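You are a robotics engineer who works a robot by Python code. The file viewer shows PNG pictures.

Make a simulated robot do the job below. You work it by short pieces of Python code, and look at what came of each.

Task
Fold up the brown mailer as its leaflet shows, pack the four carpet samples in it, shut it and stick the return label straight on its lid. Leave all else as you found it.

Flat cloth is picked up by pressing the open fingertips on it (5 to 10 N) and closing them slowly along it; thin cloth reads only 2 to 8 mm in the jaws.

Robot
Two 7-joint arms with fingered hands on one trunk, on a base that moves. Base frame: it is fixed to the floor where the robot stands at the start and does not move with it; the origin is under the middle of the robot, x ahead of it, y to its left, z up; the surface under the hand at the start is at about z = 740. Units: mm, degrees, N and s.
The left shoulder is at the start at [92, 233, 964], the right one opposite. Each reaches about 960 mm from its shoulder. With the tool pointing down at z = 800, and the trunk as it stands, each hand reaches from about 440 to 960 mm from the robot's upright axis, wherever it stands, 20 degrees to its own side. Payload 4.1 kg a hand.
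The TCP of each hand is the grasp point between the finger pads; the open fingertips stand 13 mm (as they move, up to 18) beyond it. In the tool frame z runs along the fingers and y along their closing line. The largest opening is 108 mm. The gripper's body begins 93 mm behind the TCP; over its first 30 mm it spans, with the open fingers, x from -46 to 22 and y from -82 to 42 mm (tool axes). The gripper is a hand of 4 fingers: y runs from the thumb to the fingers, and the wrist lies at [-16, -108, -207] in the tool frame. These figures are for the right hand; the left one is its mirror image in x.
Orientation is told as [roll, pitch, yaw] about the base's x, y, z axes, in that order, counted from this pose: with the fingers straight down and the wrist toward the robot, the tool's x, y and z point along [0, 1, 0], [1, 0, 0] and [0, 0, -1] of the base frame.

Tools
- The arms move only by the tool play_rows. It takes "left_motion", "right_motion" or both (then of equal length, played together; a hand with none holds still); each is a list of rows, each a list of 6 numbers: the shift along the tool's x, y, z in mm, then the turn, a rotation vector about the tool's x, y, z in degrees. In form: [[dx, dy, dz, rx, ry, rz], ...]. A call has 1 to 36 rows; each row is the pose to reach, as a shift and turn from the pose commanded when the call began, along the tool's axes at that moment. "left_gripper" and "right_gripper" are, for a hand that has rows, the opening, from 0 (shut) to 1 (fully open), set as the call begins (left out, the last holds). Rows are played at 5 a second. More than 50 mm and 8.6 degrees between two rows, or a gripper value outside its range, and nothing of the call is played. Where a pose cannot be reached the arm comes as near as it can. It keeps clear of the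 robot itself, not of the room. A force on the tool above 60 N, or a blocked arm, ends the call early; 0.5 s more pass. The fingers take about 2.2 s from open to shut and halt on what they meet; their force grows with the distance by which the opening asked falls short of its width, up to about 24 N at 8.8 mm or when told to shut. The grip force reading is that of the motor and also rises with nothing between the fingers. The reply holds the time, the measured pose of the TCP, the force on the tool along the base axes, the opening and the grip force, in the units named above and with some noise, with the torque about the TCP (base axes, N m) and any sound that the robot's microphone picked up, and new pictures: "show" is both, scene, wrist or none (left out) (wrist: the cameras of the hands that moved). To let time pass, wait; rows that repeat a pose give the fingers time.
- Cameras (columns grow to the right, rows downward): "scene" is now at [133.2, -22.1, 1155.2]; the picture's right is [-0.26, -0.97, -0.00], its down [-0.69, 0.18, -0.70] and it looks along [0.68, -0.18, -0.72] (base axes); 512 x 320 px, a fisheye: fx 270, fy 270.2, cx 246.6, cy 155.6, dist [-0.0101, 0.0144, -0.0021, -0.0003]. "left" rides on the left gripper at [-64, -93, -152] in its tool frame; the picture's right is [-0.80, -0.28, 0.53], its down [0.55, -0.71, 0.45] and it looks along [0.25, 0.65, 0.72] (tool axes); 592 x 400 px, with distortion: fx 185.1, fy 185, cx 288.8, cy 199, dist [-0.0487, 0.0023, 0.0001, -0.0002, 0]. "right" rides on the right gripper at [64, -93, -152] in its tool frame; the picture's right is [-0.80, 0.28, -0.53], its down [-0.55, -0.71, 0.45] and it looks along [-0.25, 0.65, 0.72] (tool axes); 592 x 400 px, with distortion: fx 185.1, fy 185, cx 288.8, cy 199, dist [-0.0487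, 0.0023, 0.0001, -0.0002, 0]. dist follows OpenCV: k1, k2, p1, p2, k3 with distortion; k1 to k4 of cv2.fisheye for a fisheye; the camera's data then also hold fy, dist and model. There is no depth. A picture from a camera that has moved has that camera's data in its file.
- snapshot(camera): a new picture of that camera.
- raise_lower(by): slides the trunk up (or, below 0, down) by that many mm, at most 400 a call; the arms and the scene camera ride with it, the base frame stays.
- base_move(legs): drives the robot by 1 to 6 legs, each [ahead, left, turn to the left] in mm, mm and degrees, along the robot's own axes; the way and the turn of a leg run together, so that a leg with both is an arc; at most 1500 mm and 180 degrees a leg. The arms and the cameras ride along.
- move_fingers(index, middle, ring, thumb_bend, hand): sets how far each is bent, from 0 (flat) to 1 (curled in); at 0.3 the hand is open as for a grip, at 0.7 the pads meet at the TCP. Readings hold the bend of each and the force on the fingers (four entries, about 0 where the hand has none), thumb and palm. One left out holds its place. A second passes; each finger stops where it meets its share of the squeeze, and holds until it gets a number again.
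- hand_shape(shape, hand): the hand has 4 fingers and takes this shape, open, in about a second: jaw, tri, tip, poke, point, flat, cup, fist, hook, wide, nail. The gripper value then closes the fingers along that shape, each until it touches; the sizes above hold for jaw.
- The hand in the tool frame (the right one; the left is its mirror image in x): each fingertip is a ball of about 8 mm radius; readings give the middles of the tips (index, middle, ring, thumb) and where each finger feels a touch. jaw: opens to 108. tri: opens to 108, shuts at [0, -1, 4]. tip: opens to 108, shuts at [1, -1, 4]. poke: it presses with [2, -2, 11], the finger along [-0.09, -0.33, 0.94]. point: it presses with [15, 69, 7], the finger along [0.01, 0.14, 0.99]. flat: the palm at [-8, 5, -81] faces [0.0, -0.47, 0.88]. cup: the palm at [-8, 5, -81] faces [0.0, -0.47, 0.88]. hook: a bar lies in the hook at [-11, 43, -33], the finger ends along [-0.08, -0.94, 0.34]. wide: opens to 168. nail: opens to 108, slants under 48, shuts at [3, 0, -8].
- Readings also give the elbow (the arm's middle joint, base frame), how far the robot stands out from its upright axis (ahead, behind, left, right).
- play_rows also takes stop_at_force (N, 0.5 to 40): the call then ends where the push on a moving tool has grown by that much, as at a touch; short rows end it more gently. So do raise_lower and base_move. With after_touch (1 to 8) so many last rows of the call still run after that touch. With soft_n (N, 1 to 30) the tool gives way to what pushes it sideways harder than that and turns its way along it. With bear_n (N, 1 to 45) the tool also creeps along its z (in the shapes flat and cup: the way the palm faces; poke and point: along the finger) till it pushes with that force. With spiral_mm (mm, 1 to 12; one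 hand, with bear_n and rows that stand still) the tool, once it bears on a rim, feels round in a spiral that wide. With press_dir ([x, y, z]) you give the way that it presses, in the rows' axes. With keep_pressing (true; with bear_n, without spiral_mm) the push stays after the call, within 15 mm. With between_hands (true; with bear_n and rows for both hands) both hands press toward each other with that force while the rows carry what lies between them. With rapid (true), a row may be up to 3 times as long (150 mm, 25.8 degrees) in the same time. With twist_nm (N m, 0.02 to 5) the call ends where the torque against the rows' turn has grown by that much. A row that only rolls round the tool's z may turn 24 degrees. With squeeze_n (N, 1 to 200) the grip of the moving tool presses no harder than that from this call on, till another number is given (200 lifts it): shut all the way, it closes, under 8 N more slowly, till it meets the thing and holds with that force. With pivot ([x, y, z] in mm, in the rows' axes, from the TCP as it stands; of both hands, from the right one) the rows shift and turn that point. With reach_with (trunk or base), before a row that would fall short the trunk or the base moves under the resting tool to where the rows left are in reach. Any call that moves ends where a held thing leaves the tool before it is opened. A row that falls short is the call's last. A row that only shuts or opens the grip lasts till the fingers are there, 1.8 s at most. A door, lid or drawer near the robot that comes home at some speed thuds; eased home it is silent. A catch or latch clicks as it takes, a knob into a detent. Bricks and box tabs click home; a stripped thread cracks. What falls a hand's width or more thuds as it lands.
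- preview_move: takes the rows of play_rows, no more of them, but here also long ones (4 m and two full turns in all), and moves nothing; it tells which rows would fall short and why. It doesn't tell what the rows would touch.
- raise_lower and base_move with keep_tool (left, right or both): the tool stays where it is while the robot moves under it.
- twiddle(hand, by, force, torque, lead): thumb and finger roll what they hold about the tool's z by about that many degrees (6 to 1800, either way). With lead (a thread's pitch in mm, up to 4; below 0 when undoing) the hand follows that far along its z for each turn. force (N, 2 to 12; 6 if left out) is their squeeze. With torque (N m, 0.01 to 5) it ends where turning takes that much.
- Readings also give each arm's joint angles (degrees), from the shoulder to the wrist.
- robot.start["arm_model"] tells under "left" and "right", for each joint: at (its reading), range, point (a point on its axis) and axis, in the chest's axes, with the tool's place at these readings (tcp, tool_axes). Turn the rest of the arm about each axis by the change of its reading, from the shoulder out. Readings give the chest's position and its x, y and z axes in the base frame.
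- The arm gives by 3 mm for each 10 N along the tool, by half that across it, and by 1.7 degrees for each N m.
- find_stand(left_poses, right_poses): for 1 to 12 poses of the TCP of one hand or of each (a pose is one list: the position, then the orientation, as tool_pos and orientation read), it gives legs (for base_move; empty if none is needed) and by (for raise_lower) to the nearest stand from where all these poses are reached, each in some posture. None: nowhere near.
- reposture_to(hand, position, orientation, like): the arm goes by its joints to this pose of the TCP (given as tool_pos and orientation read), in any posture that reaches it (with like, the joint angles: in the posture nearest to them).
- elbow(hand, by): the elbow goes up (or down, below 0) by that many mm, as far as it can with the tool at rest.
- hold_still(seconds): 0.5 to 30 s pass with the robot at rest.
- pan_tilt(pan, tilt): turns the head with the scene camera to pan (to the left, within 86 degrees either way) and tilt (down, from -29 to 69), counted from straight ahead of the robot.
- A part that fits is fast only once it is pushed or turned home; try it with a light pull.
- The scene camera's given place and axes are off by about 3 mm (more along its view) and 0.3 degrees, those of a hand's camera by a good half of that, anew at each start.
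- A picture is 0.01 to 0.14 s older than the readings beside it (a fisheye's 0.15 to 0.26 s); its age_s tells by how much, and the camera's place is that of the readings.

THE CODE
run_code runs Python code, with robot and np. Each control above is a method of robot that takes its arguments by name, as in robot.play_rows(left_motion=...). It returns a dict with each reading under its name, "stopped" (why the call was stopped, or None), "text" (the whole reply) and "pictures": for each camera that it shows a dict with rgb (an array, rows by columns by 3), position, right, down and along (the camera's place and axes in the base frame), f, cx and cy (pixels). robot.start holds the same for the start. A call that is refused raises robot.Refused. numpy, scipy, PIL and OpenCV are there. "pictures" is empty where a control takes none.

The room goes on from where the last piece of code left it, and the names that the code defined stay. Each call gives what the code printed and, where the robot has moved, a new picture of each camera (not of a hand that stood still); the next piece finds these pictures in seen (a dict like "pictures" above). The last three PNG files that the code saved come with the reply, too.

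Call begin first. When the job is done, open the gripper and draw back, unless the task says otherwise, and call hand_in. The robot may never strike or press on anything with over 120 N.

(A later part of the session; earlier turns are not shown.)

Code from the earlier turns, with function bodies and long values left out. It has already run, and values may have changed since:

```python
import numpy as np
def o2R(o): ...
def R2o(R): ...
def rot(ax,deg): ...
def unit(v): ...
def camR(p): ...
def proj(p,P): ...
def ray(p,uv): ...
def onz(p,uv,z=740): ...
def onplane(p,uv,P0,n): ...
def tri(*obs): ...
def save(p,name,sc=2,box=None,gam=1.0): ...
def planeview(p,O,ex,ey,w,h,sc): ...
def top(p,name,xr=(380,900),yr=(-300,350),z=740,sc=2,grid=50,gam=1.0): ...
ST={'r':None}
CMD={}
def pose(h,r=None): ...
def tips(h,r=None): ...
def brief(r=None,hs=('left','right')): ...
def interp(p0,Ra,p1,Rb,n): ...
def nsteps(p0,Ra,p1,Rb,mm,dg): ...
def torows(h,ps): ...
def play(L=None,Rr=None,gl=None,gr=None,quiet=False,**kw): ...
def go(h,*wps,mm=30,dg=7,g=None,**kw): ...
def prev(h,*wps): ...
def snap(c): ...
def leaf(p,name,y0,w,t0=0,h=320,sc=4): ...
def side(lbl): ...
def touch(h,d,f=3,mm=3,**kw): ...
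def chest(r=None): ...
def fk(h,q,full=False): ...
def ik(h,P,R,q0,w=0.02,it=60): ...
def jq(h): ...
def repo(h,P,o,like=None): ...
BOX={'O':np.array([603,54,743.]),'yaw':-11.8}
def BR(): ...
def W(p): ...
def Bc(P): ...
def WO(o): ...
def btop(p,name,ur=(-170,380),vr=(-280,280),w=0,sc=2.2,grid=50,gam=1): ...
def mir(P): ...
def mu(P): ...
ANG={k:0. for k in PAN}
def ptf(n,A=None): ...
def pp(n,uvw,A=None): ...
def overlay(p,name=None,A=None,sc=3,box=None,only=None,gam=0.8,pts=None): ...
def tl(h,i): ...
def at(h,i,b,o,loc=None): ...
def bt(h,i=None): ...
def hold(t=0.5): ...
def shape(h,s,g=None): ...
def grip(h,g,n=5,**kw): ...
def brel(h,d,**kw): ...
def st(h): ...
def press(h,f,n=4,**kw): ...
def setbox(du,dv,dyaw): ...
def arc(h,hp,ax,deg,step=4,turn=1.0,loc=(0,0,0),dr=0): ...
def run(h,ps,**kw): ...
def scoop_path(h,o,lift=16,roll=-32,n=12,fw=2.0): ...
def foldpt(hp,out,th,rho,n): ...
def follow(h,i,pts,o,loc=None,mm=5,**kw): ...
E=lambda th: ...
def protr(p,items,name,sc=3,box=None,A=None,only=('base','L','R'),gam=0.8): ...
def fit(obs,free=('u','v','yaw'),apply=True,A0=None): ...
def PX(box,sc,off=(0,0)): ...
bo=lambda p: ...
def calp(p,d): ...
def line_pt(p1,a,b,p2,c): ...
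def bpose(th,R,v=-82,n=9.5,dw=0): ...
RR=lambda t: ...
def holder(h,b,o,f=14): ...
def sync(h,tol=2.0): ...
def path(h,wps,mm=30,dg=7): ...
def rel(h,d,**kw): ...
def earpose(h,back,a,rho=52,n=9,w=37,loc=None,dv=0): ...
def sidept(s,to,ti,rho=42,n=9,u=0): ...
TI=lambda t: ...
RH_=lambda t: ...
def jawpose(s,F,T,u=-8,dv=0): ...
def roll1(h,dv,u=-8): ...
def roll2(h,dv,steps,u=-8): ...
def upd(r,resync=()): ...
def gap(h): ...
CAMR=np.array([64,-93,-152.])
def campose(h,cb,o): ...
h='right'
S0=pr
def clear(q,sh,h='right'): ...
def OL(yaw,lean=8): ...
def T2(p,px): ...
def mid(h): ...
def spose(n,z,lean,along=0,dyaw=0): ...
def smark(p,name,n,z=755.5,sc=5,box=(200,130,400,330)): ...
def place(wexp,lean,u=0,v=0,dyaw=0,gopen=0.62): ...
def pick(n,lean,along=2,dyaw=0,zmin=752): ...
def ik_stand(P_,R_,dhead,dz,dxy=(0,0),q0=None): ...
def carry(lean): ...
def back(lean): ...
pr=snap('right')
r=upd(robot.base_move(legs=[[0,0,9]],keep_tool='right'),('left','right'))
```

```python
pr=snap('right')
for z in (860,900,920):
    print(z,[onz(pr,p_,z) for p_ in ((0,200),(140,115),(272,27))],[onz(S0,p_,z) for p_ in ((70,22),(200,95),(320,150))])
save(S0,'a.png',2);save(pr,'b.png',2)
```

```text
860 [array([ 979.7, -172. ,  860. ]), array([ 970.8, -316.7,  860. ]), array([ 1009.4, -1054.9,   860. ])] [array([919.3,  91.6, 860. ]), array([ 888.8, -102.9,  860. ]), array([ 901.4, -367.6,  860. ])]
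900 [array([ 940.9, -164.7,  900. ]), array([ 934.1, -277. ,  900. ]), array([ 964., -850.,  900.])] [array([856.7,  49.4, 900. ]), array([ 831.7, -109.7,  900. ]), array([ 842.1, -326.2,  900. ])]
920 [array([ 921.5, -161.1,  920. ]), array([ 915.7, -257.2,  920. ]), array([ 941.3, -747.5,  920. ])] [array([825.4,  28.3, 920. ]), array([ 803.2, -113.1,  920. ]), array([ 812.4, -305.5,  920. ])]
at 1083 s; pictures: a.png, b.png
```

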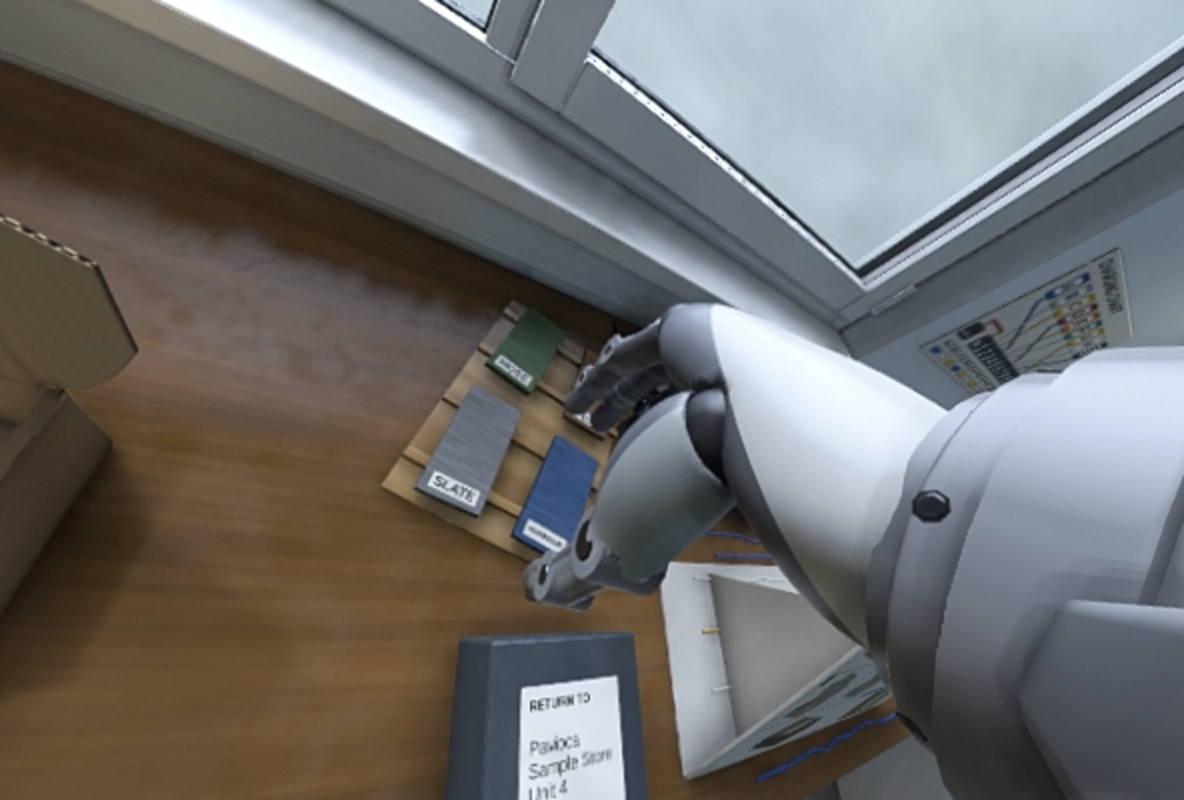

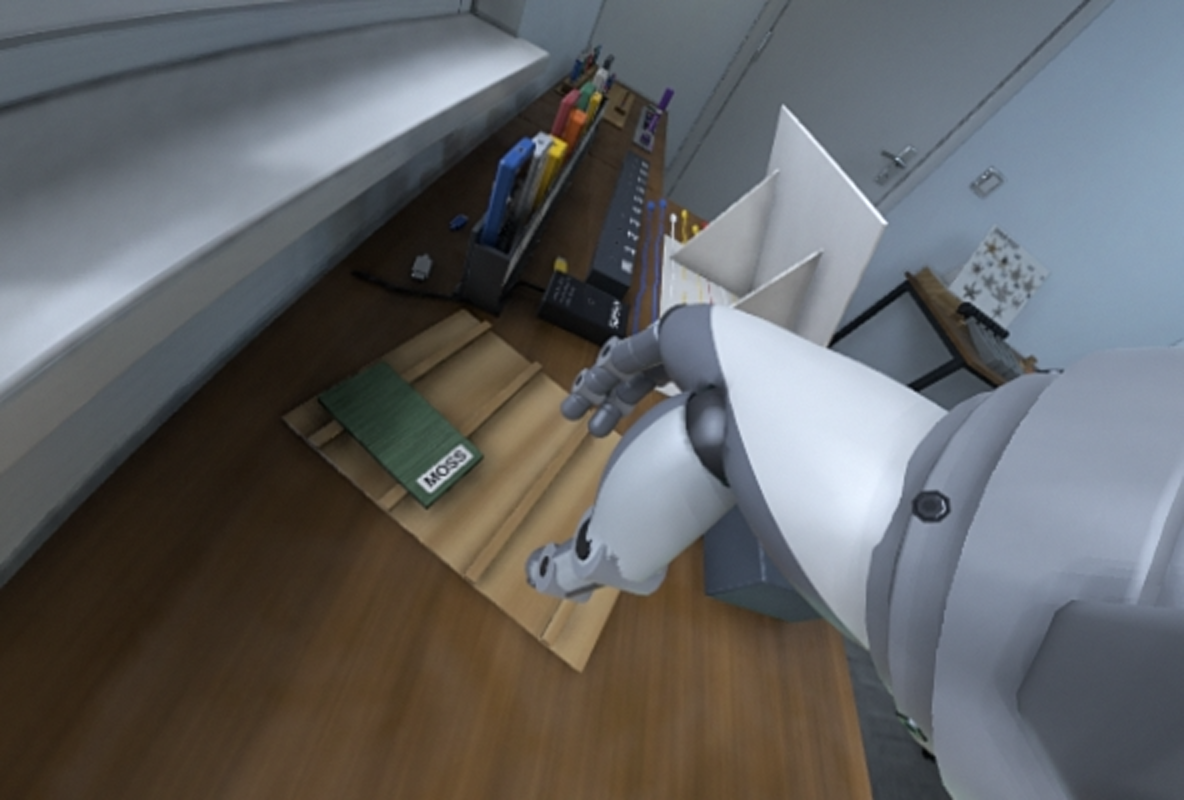

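```python
for z in (820,840,860,880):
    print(z,[onz(pr,p_,z) for p_ in ((0,196),(140,112))],[onz(S0,p_,z) for p_ in ((65,0),(200,82),(280,121))])
pts=[[985,y,860] for y in range(-700,300,25)]
overlay(S0,'a.png',sc=2,only=[],pts=pts);overlay(pr,'b.png',sc=2,only=[],pts=pts)
```

```text
820 [array([1021.9, -182.5,  820. ]), array([1011.9, -362.2,  820. ])] [array([1040.7,  174.2,  820. ]), array([987.7, -85.5, 820. ]), array([ 995.1, -280.4,  820. ])]
840 [array([1002.2, -178.5,  840. ]), array([ 993.1, -341.9,  840. ])] [array([1004.9,  150. ,  840. ]), array([956. , -89.7, 840. ]), array([ 962.8, -269.6,  840. ])]
860 [array([ 982.5, -174.6,  860. ]), array([ 974.3, -321.5,  860. ])] [array([969.1, 125.8, 860. ]), array([924.2, -93.9, 860. ]), array([ 930.5, -258.8,  860. ])]
880 [array([ 962.8, -170.7,  880. ]), array([ 955.6, -301.1,  880. ])] [array([933.2, 101.5, 880. ]), array([892.5, -98.1, 880. ]), array([ 898.2, -248. ,  880. ])]
at 1083 s; pictures: a.png, b.png
```

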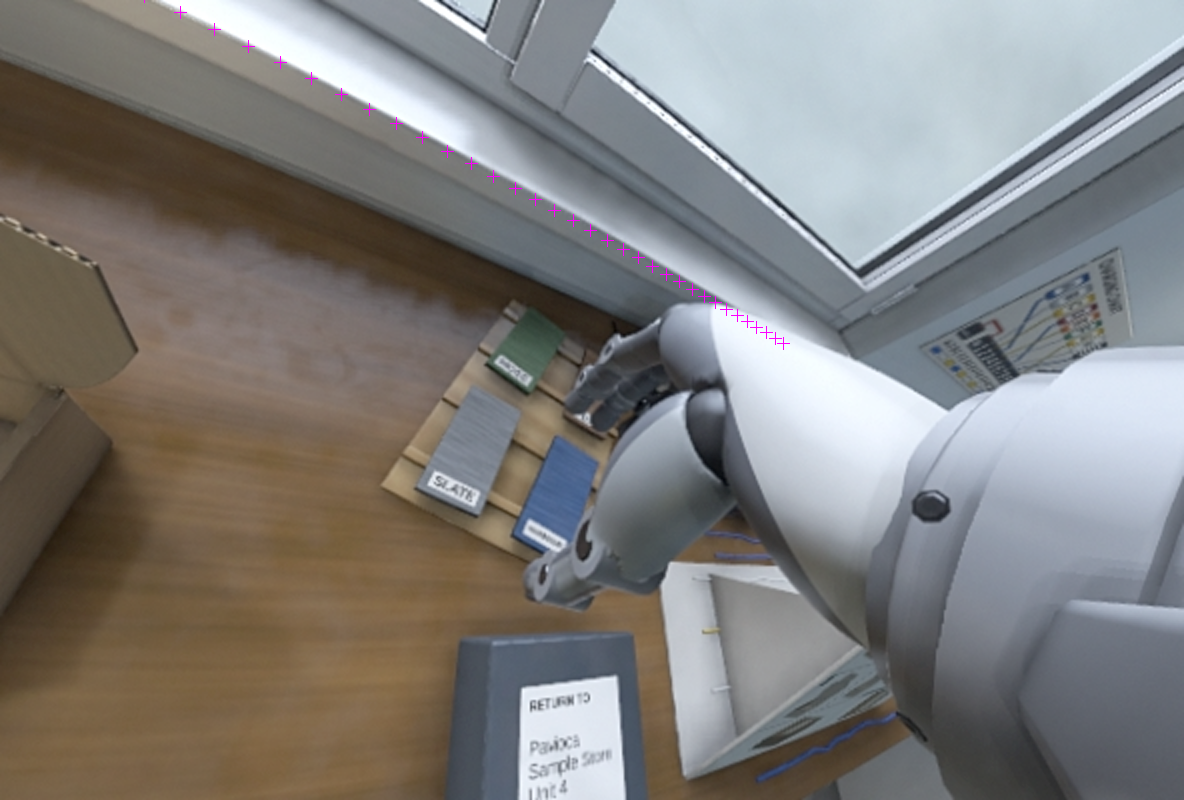

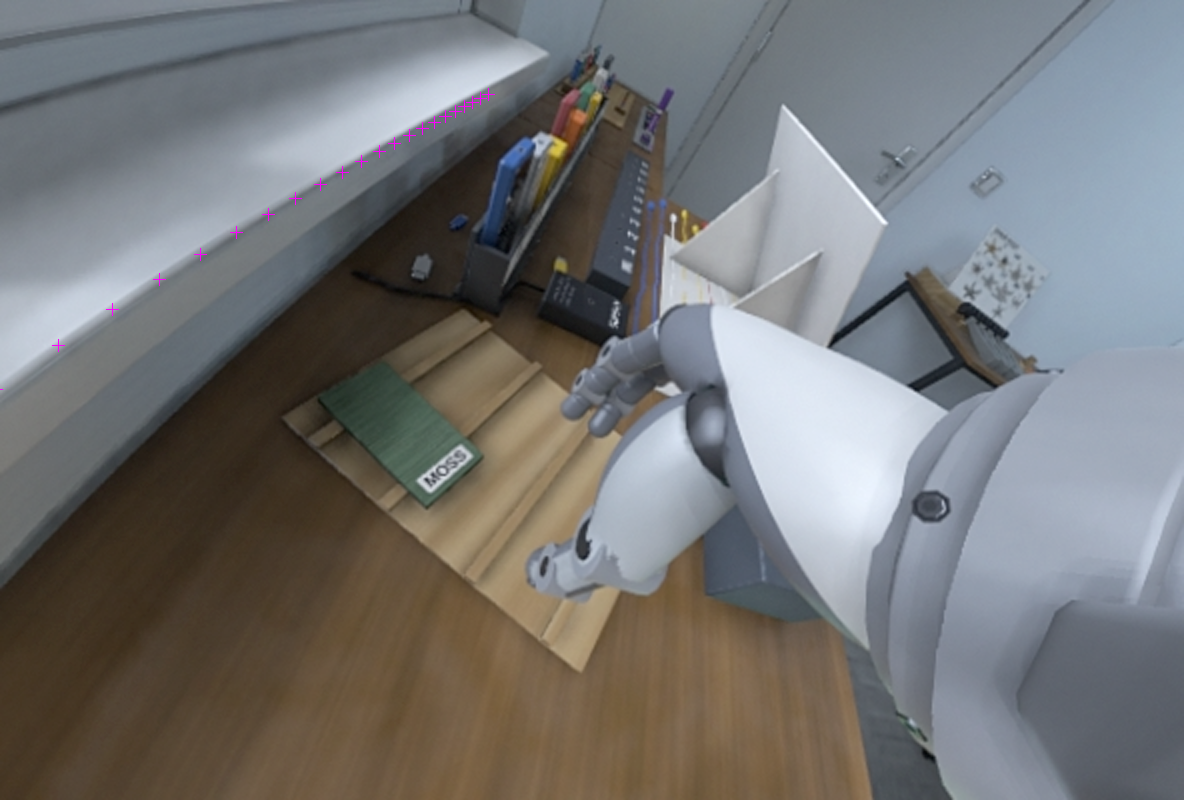

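```python
r=go(h,spose('moss',840,9,-25),spose('moss',795,9,-6),mm=10,stop_at_force=3); print(tips(h),jq(h),ST['r']['right_elbow'])
hold(); pr=snap('right'); smark(pr,'a.png','moss',box=(130,130,400,350),sc=3.5)
```

```text
t=1089.8 
  right [862.9, -277.0, 799.8] [8.7, 0.1, -112.5] F [-0.3, -0.1, 0.2] w 71.5 g 0.0 ff [0.0, 0.1, 0.0, 0.1, 0.0, 0.1]
   > right joints allow a turn about the tool's z of: [10.0, -130.0]
   > stops so far: 5
[[ 856.7 -321.2  795.8]
 [ 838.7 -313.   794.6]
 [ 832.5 -256.4  854.8]
 [ 876.  -234.9  796. ]] [  85.9   53.   -97.5   54.3   81.6 -100.2  145.9] [526.1, -244.3, 1050.3]
at 1090 s; pictures: scene, right, a.png
```

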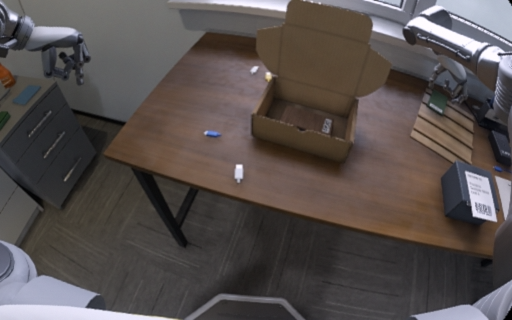

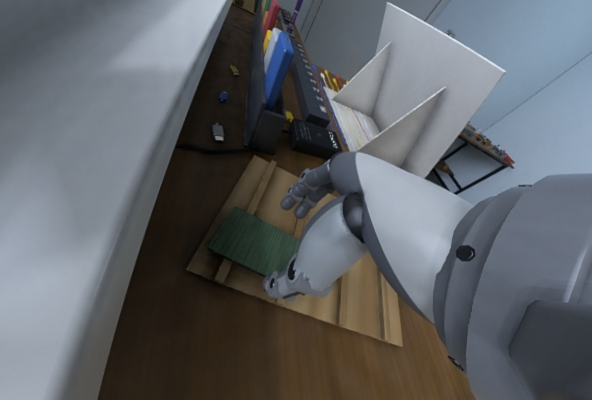

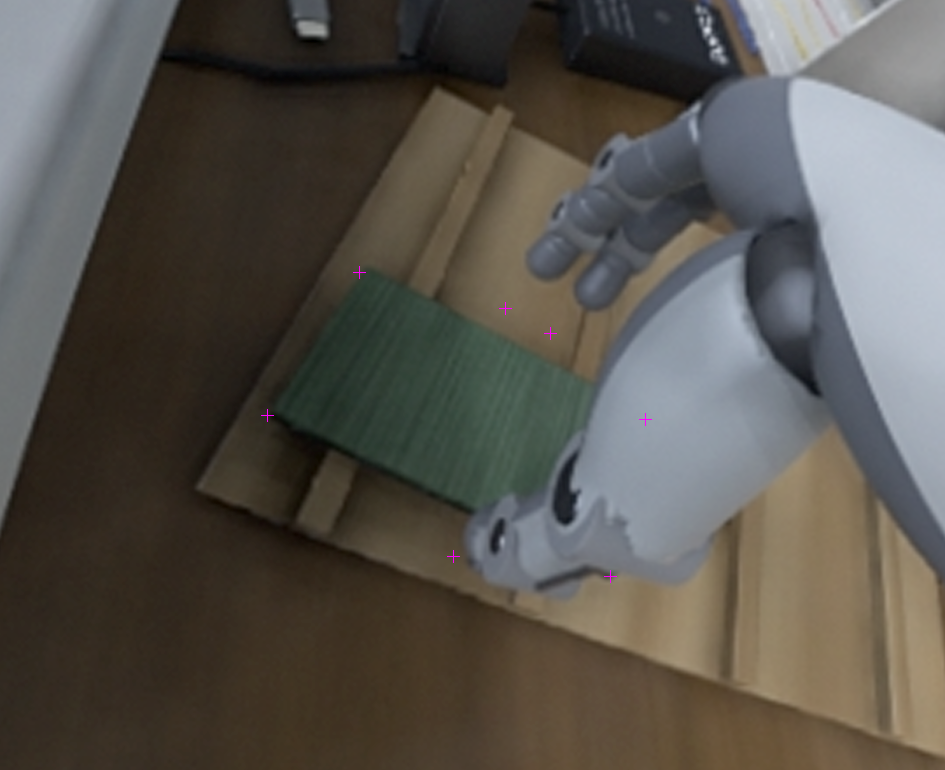

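```python
pick('moss',9,along=-5)
pr=snap('right'); save(pr,'a.png',5,box=(190,150,380,340),gam=.6)
if ST['r']['right_width']>50:
    go(h,(np.array([820,-262,865.]),None),(np.array([750,-230,880.]),OL(-90,9)),mm=12,quiet=True)
    r=upd(robot.base_move(legs=[[0,0,-13]],keep_tool='right'),('left','right')); brief(r,('right',)); print(r['robot x, y, heading'],jq(h))
```

```text
t=1094.0 STOP:stopped in row 7 (right hand): the force on the tool changed by as much as was asked; the commanded pose now lies on the row's line, as far along as the tool got
  right [862.7, -276.8, 758.9] [8.6, 0.0, -112.5] F [0.4, 0.4, 0.6] w 71.9 g 0.0 ff [0.0, 1.0, 0.0, 0.0, 0.0, 0.1]
   > right_touch: [-, [-14.4, 42.2, 13.3], -, -]
   > right joints allow a turn about the tool's z of: [10.0, -130.0]
   > stops so far: 5
   > stopped in row 7 (right hand): the force on the tool changed by as much as was asked; the commanded pose now lies on the row's line, as far along as the tool got
[[ 856.5 -321.   754.9]
 [ 838.6 -313.7  753.9]
 [ 832.5 -256.2  814. ]
 [ 875.8 -234.7  755.1]] [None, [-14.4, 42.2, 13.3], None, None]
t=1097.6 
  right [862.7, -277.1, 758.6] [8.6, 0.0, -112.6] F [-0.1, 0.1, 1.0] w 55.2 g 9.6 ff [4.6, 5.7, 0.0, 0.1, 9.4, 0.0]
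   > right_touch: [[10.1, 30.2, 3.8], [-10.0, 31.5, 6.3], -, [-2.3, -30.0, 2.3]]
   > right joints allow a turn about the tool's z of: [10.0, -130.0]
   > stops so far: 5
[[ 858.8 -314.1  755.9]
 [ 841.3 -307.   752.9]
 [ 829.3 -258.6  824.2]
 [ 874.9 -243.2  755.3]]
55.1 [0.1, 0.6, -0.3] [4.7, 4.8, 0.0, 0.0, 9.5, 0.1]
t=1105.8 
  right [746.7, -231.6, 879.9] [9.1, -0.3, -90.3] F [-0.8, -0.5, -0.2] w 55.0 g 9.7 ff [4.5, 5.3, 0.1, 0.1, 10.0, 0.0]
   > right_touch: [[10.5, 30.1, 3.9], [-8.8, 30.0, 3.4], -, [-1.9, -30.1, 3.0]]
   > stops so far: 5
[15.0, 69.0, 1.7] [  98.2   55.   -94.9   92.7   79.  -102.5  148.5]
at 1106 s; pictures: scene, right, left, a.png
```

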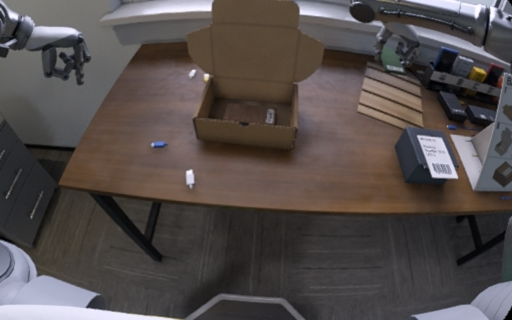

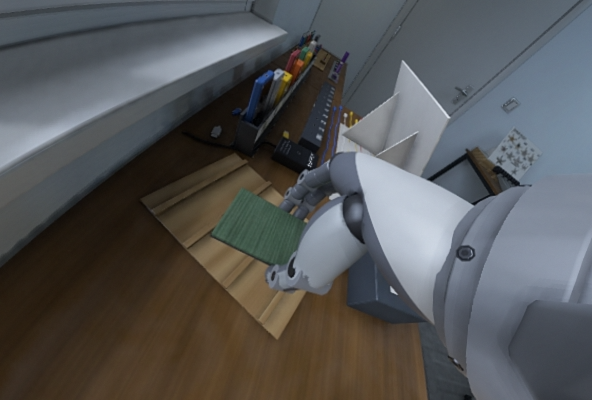

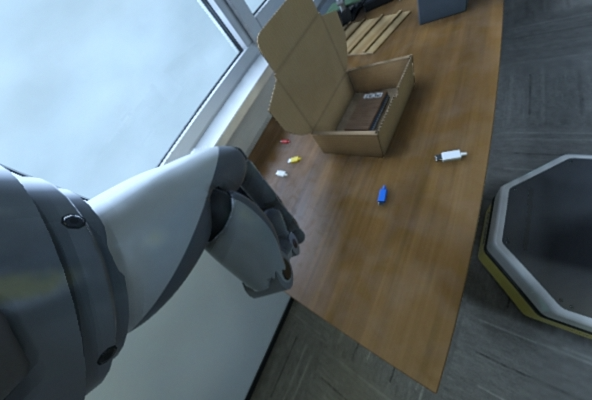

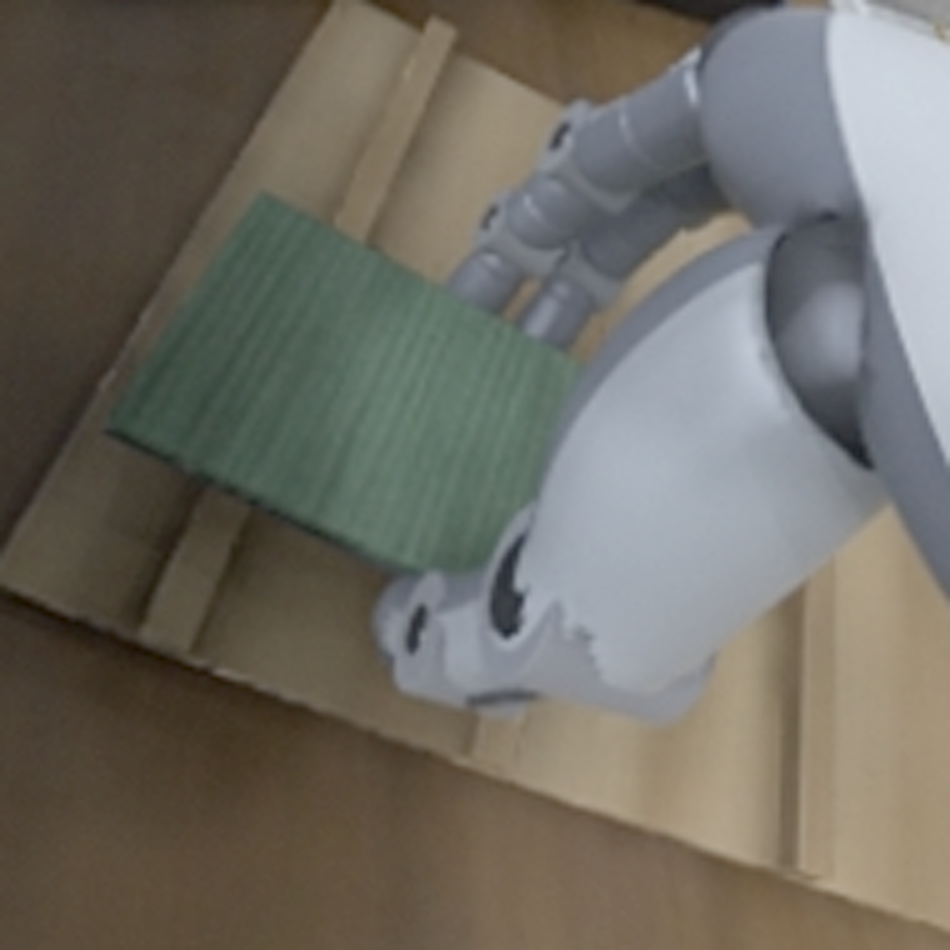

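```python
carry(9); place(23,9,v=-3)
hold(); pr=snap('right'); save(pr,'a.png',4,box=(120,130,360,350),gam=.7)
r=robot.pan_tilt(pan=-38,tilt=32); upd(r); hold(); ps_=snap('scene'); save(ps_,'b.png',2.5)
```

```text
54.8 [100.5  43.2 -89.  125.4  59.  -77.7 118.3] [464.7, -269.0, 1126.7]
t=1119.3 STOP:stopped in row 6 (right hand): the force on the tool changed by as much as was asked; the commanded pose now lies on the row's line, as far along as the tool got
  right [602.6, 119.2, 773.6] [9.5, -0.3, -3.6] F [0.6, -0.3, 1.1] w 54.7 g 9.3 ff [3.7, 5.4, 0.0, 0.1, 8.7, 0.1]
   > right_touch: [[9.5, 29.7, 4.6], [-9.6, 30.0, 3.3], -, [-2.9, -29.7, 3.1]]
   > right joints allow a turn about the tool's z of: [70.0, -330.0]
   > stops so far: 5
   > stopped in row 6 (right hand): the force on the tool changed by as much as was asked; the commanded pose now lies on the row's line, as far along as the tool got
[[ 36.4   8.7  27.6]
 [ 36.4  -9.4  25. ]
 [ -4.  -40.1  95.5]
 [-35.6  -3.1  27.8]] [[9.5, 29.7, 4.6], [-9.6, 30.0, 3.3], None, [-2.9, -29.7, 3.1]] [0.6, -0.3, 1.1]
66.4
at 1128 s; pictures: scene, right, a.png, b.png
```

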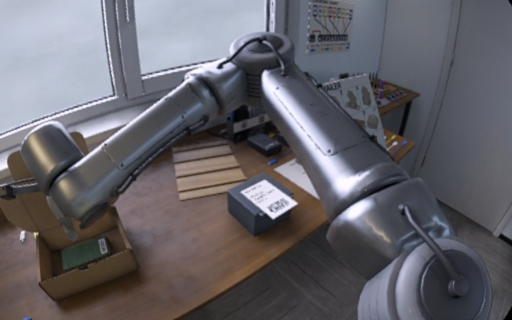

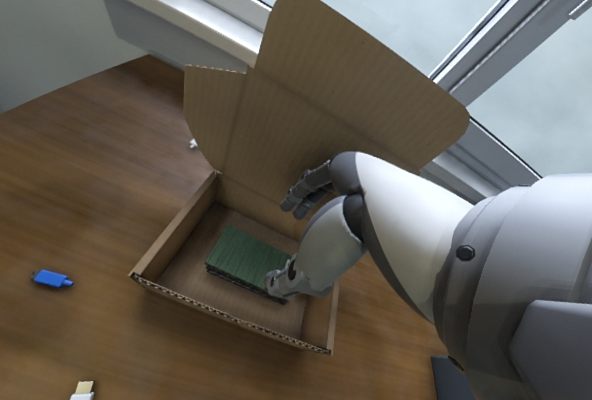

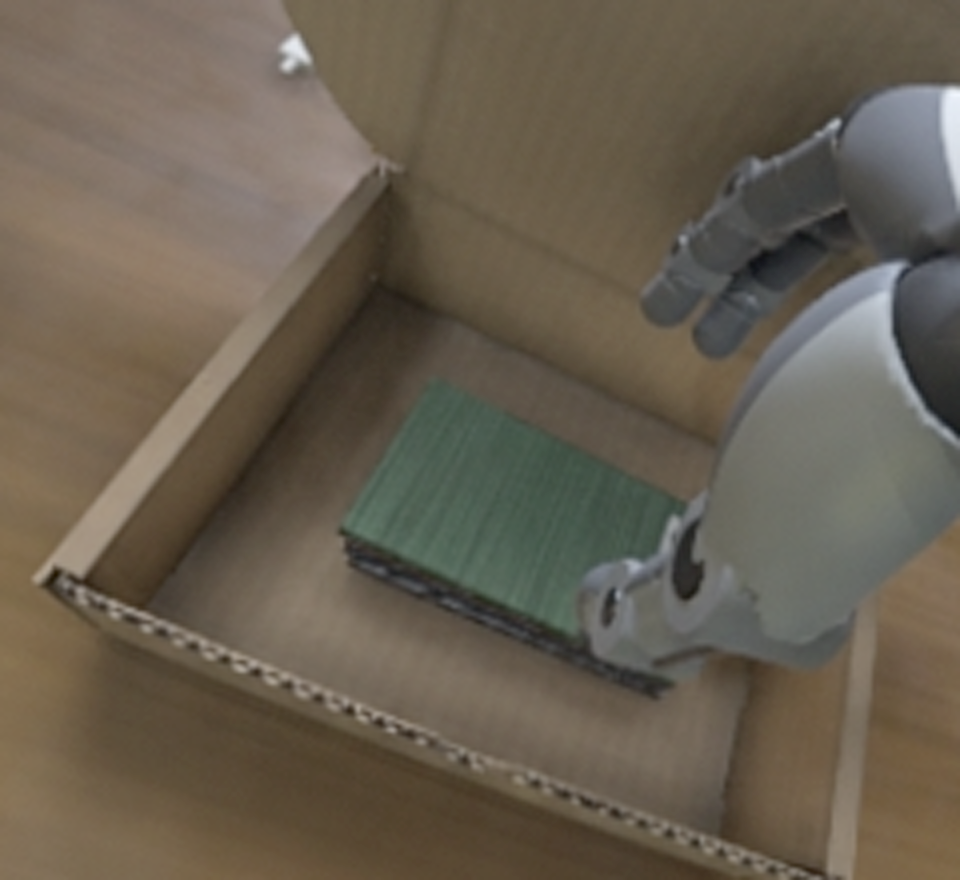

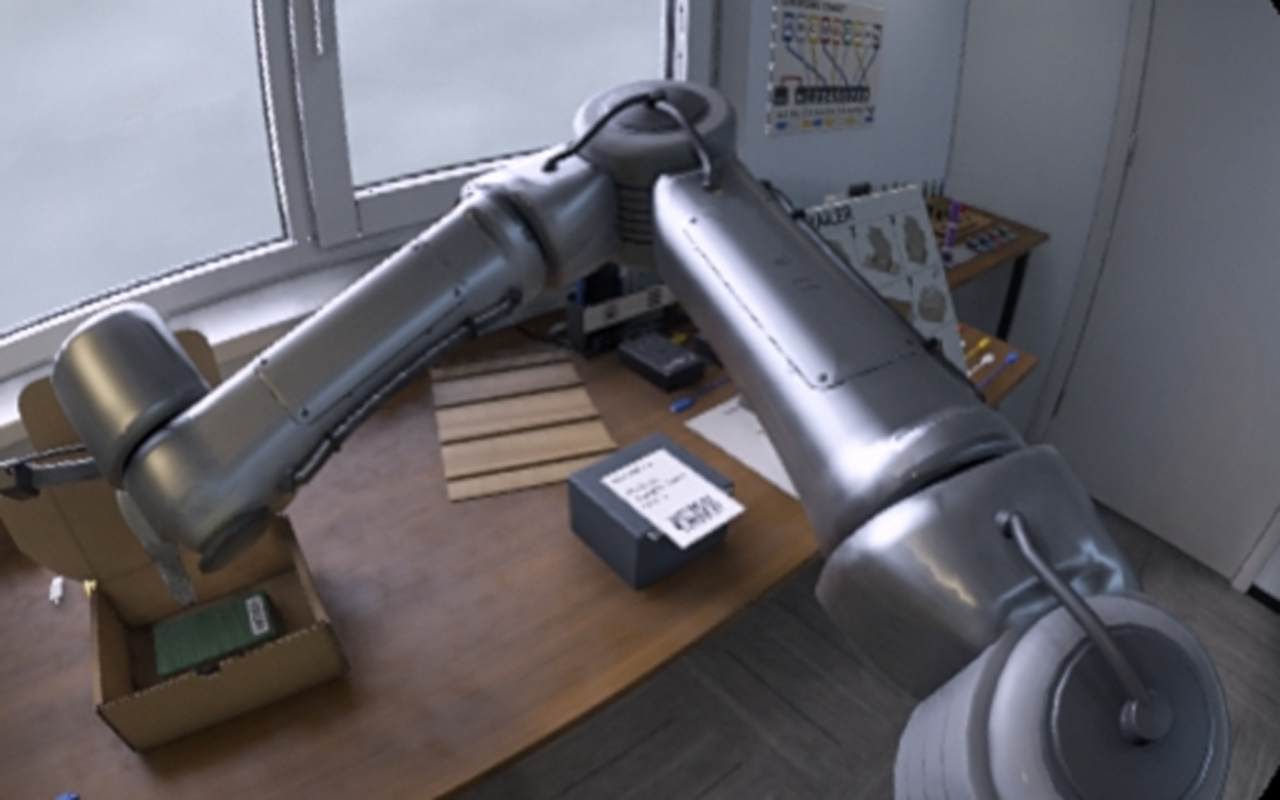

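```python
go(h,(W([-30,-60,200]),WO([0,0,15])),mm=20,quiet=True)
r=upd(robot.base_move(legs=[[-50,0,-1.7]]),('left','right')); print(r['robot x, y, heading'],r['stopped'])
r=upd(robot.raise_lower(by=60),('left','right'))
shape('right','jaw',0.5); shape('left','point')
print(tl('left',slice(None)))
go('right',(W([-40,-170,220]),WO([0,-10,45])),mm=20,quiet=True)
go('left',(W([-40,290,200]),WO([0,-15,-70])),mm=20,quiet=True)
r=robot.pan_tilt(pan=5,tilt=38); upd(r); hold(); ps_=snap('scene');pl=snap('left');pr=snap('right')
ON=['F','L','Ls','R','Rs','B','lid','WL','WR','T']
overlay(pr,'a.png',sc=3,box=(130,20,450,340),only=ON);overlay(pl,'b.png',sc=3,box=(130,20,450,340),only=ON);overlay(ps_,'c.png',sc=4,box=(150,30,370,240),only=ON)
print(jq('left'),jq('right'))
```

```text
[-38.3, 69.1, -0.4] None
[[-14.2  64.4   2.3]
 [ 11.1  -9.2 -55.5]
 [ 26.7  -9.8 -65.8]
 [-11.2  35.3 -27.7]]
[ 50.7  80.1 -32.5  97.6 128.2 -67.2 -47.6] [ 92.8  74.2 -86.7 132.4  60.6 -41.2  54.8]
at 1143 s; pictures: scene, right, left, a.png, b.png, c.png
```

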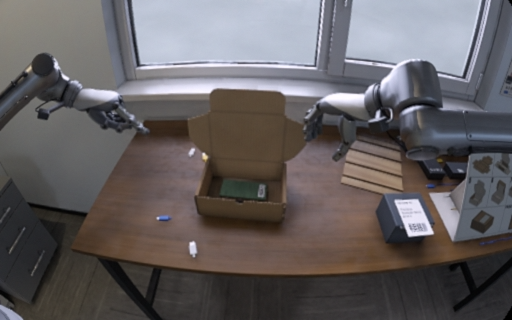

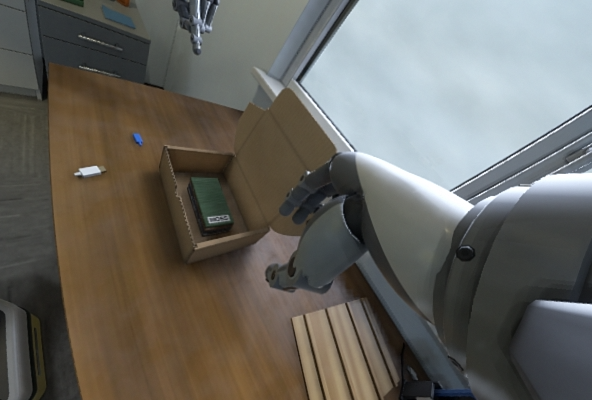

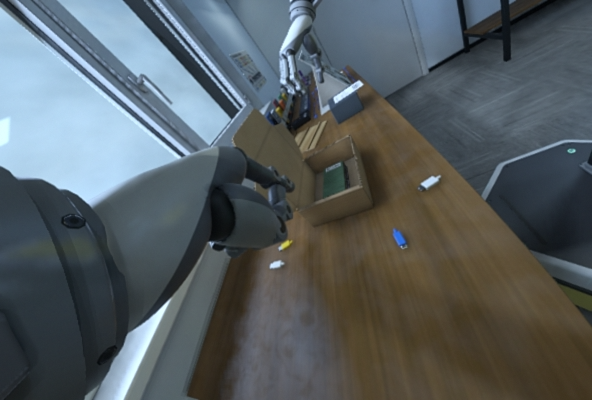

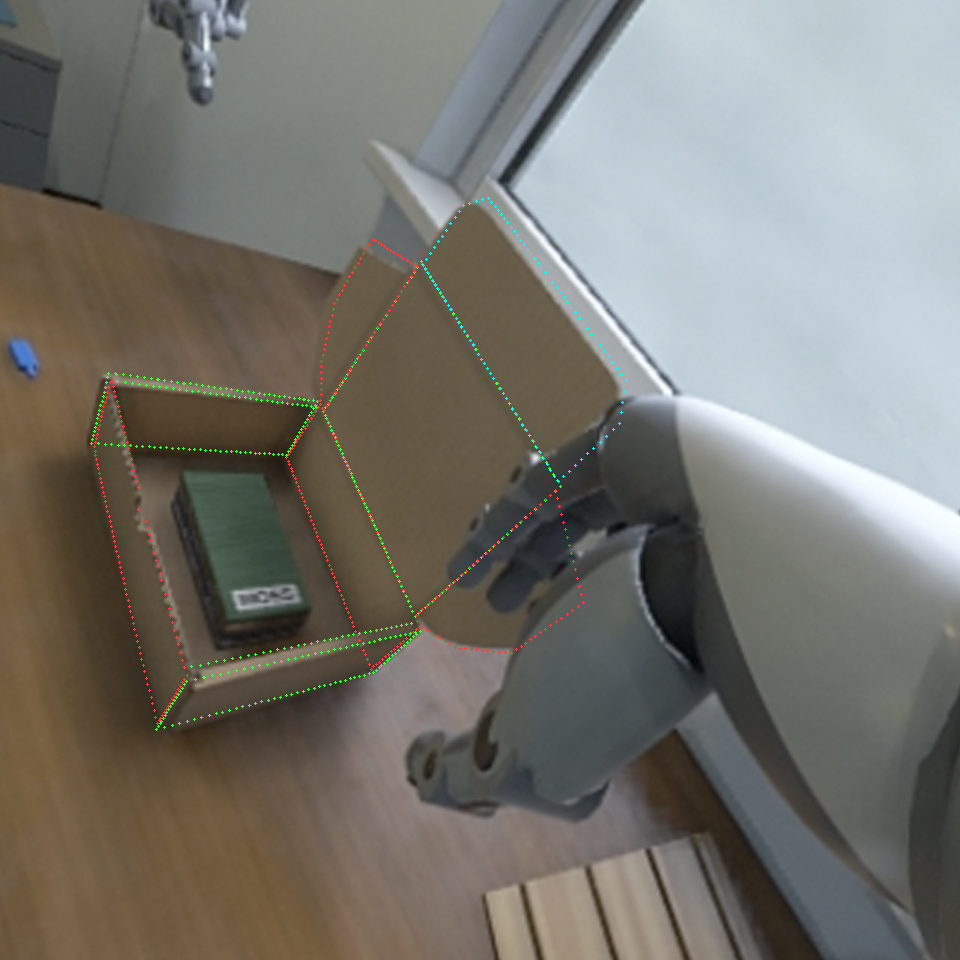

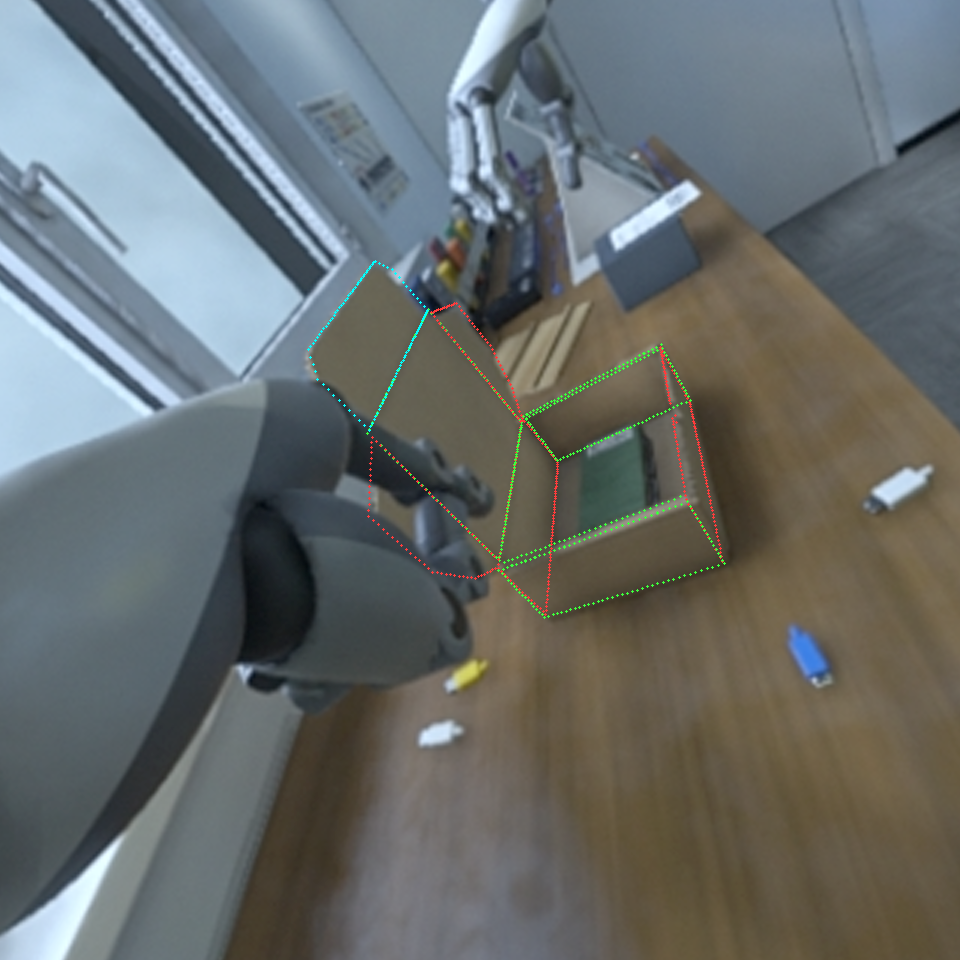

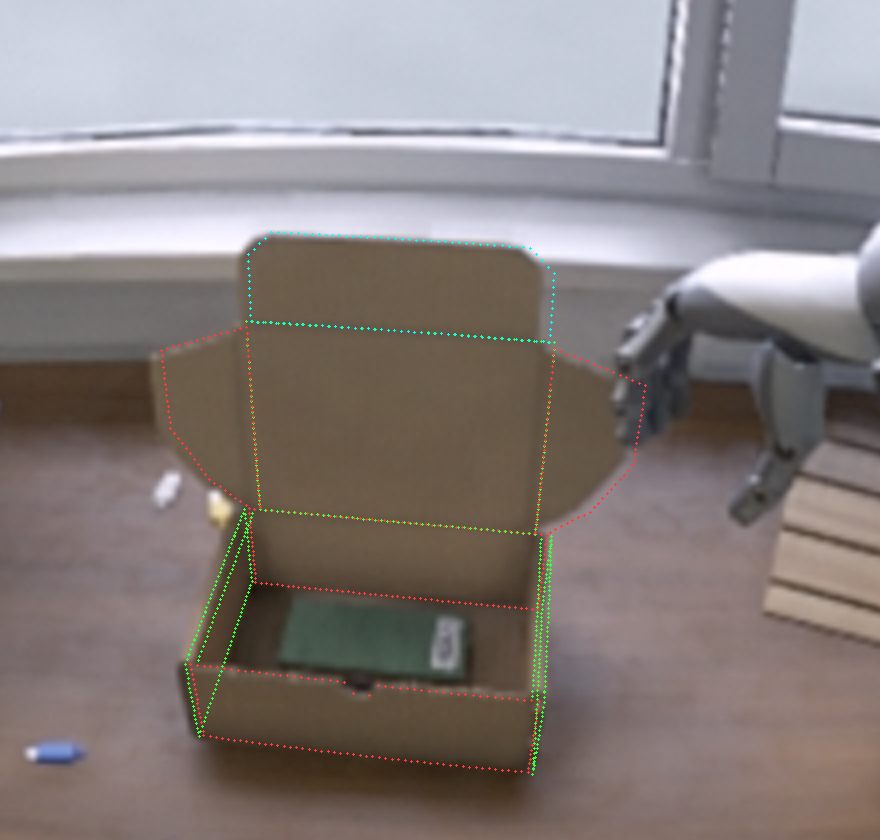

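```python
def lidp(a,d,v,phi=-2,uh=76.8,wh=67.3):
    c,s=np.cos(np.radians(phi)),np.sin(np.radians(phi)); return np.array([uh-a*s-d*c,v,wh+a*c-d*s])
def wingp(s,a,th,rho,n,phi=-2):
    c,si=np.cos(np.radians(th)),np.sin(np.radians(th)); return lidp(a,rho*si-n*c,s*(96+rho*c+n*si),phi)
print(lidp(155,0,0),wingp(1,105,0,42,12),wingp(1,105,100,35,9))
for th in (0,50,100):
    P_,R_=at('left',0,wingp(1,105,th,40,9),[0,-22,-90]); print(ik('left',P_,R_,jq('left')))
go('right',(W([20,-90,320]),WO([0,-5,15])),(W([83,-20,315]),WO([0,0,0])),mm=20,g=0.4); print(jq('right'))
r=go('right',(W([82,-20,227]),None),mm=6,stop_at_force=3,quiet=True); st('right')
pl=snap('left'); save(pl,'a.png',5,box=(190,40,350,200),gam=.7)
```

```text
[ 82.2   0.  222.2] [ 92.5 138.  171.8] [ 44.5  98.8 173.5]
(array([ 72.7,  42.1, -35.4,  40.8, 119.5, -94.8, -76.7]), np.float64(0.043090171908357705))
(array([ 66. ,  49.5, -36.7,  60.1, 124.5, -87.7, -69.1]), np.float64(0.016758835466042))
(array([ 63.7,  51.3, -37.7,  69.9, 125.2, -82. , -64.2]), np.float64(0.01101908513091343))
t=1146.2 
  right [684.2, 93.8, 1057.7] [0.1, -0.3, -3.5] F [0.8, -0.5, -0.2] w 43.6 g 0.1 ff [0.0, 0.0, 0.0, 0.0, 0.0, 0.0]
   > right joints allow a turn about the tool's z of: [80.0, -110.0]
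   > stops so far: 5
[112.8  36.2 -87.2  89.7  79.2 -76.5  83.2]
right tips(box) idx [112.2 -14.1 223.8] th [ 54.1 -25.1 225.2] F(box) [-0.1 -0.1  0.2] ff [0.0, 0.0, 0.0, 0.0, 0.0, 0.0] w 43.6
at 1151 s; pictures: scene, right, a.png
```

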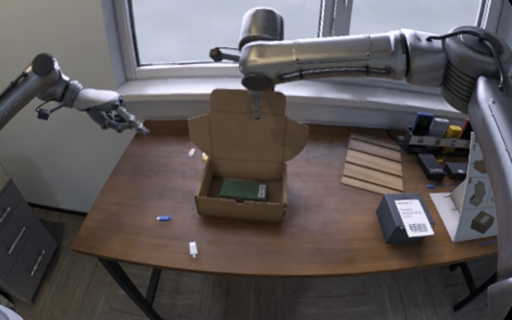

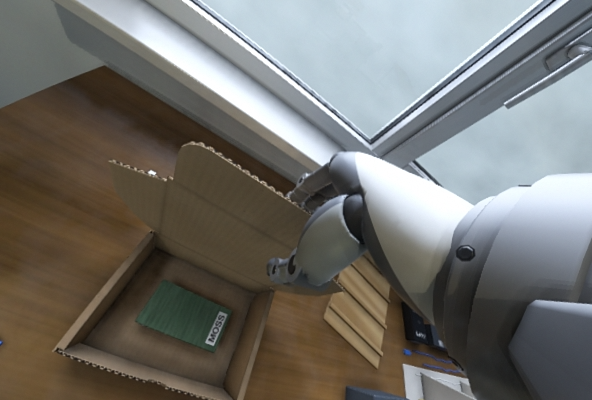

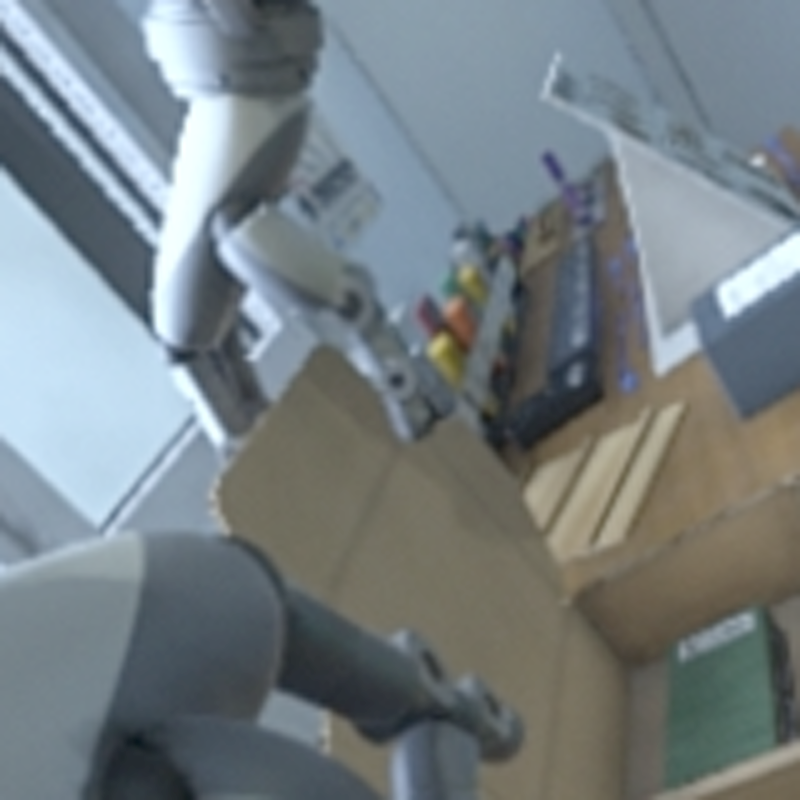

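```python
grip('right',0.0,n=8,squeeze_n=16); gap('right'); print(bt('right'))
o_=[0,-22,-90]; locp=tl('left',0)
go('left',at('left',0,[40,215,200],o_),at('left',0,[102,200,185],o_),mm=15,quiet=True)
r=follow('left',0,[[102,142,172],wingp(1,105,0,42,11)],o_,loc=locp,mm=5,stop_at_force=3); st('left')
r=follow('left',0,[wingp(1,105,t,42-t*0.05,9) for t in range(5,55,5)],o_,loc=locp,mm=4); st('left'); st('right')
pr=snap('right'); ANG.update(WL=50); overlay(pr,'a.png',sc=4,box=(40,100,300,340),only=['L','lid','WL','T'])
```

```text
gap mid -2.0 idx -1.9 v [-13.6 -32.6 -49.9 -21.4] w [223.8 224.  227.9 225.9] F [-0.8 -1.1  0.4] ff [8.0, 5.2, 2.3, 0.0, 15.2, 0.1] wd 0.0
[[ 86.6 -13.6 223.8]
 [ 86.5 -32.6 224. ]
 [ 87.1 -49.9 227.9]
 [ 72.5 -21.4 225.9]]
t=1157.6 
  left [714.7, 380.2, 913.1] [-0.4, -21.8, -93.7] F [-0.9, -0.2, 0.9] w 0.0 g 0.0 ff [0.0, 0.0, 0.1, 0.0, 0.1, 0.0]
   > left hand out of reach, approached as far as the arm can: row 11 (row 11: the arm is stretched; short by 12.0 mm and 0.0 degrees)
   > right_touch: [[9.2, -2.3, 4.4], [-10.3, -2.3, 4.5], [-26.6, -2.2, 0.4], [1.1, -5.0, 3.0]]
   > left joints allow a turn about the tool's z of: [0.0, -220.0]
   > stops so far: 5
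left tips(box) idx [ 87.9 136.7 172.1] th [ 90.9 175.7 189.6] F(box) [ 0.1  0.3 -0.4] ff [0.1, 0.0, 0.0, 0.0, 0.0, 0.1] w 0.0 
left tips(box) idx [ 55.6 127.3 176.9] th [ 58.7 168.6 192.9] F(box) [1.8 1.1 0.2] ff [1.8, 0.0, 0.0, 0.0, 0.1, 0.0] w 103.5 [[-21.7, 69.1, -0.2], None, None, None]
right tips(box) idx [ 83.4 -14.  225.6] th [ 70.6 -21.7 225.6] F(box) [-1.5 -0.4  0. ] ff [3.6, 5.2, 4.6, 0.0, 15.1, 0.0] w 0.0 [[6.3, -4.2, 2.5], [-10.0, -1.3, 3.6], [-28.1, 2.2, 0.3], [0.4, -6.3, 3.5]]
at 1165 s; pictures: scene, right, left, a.png
```

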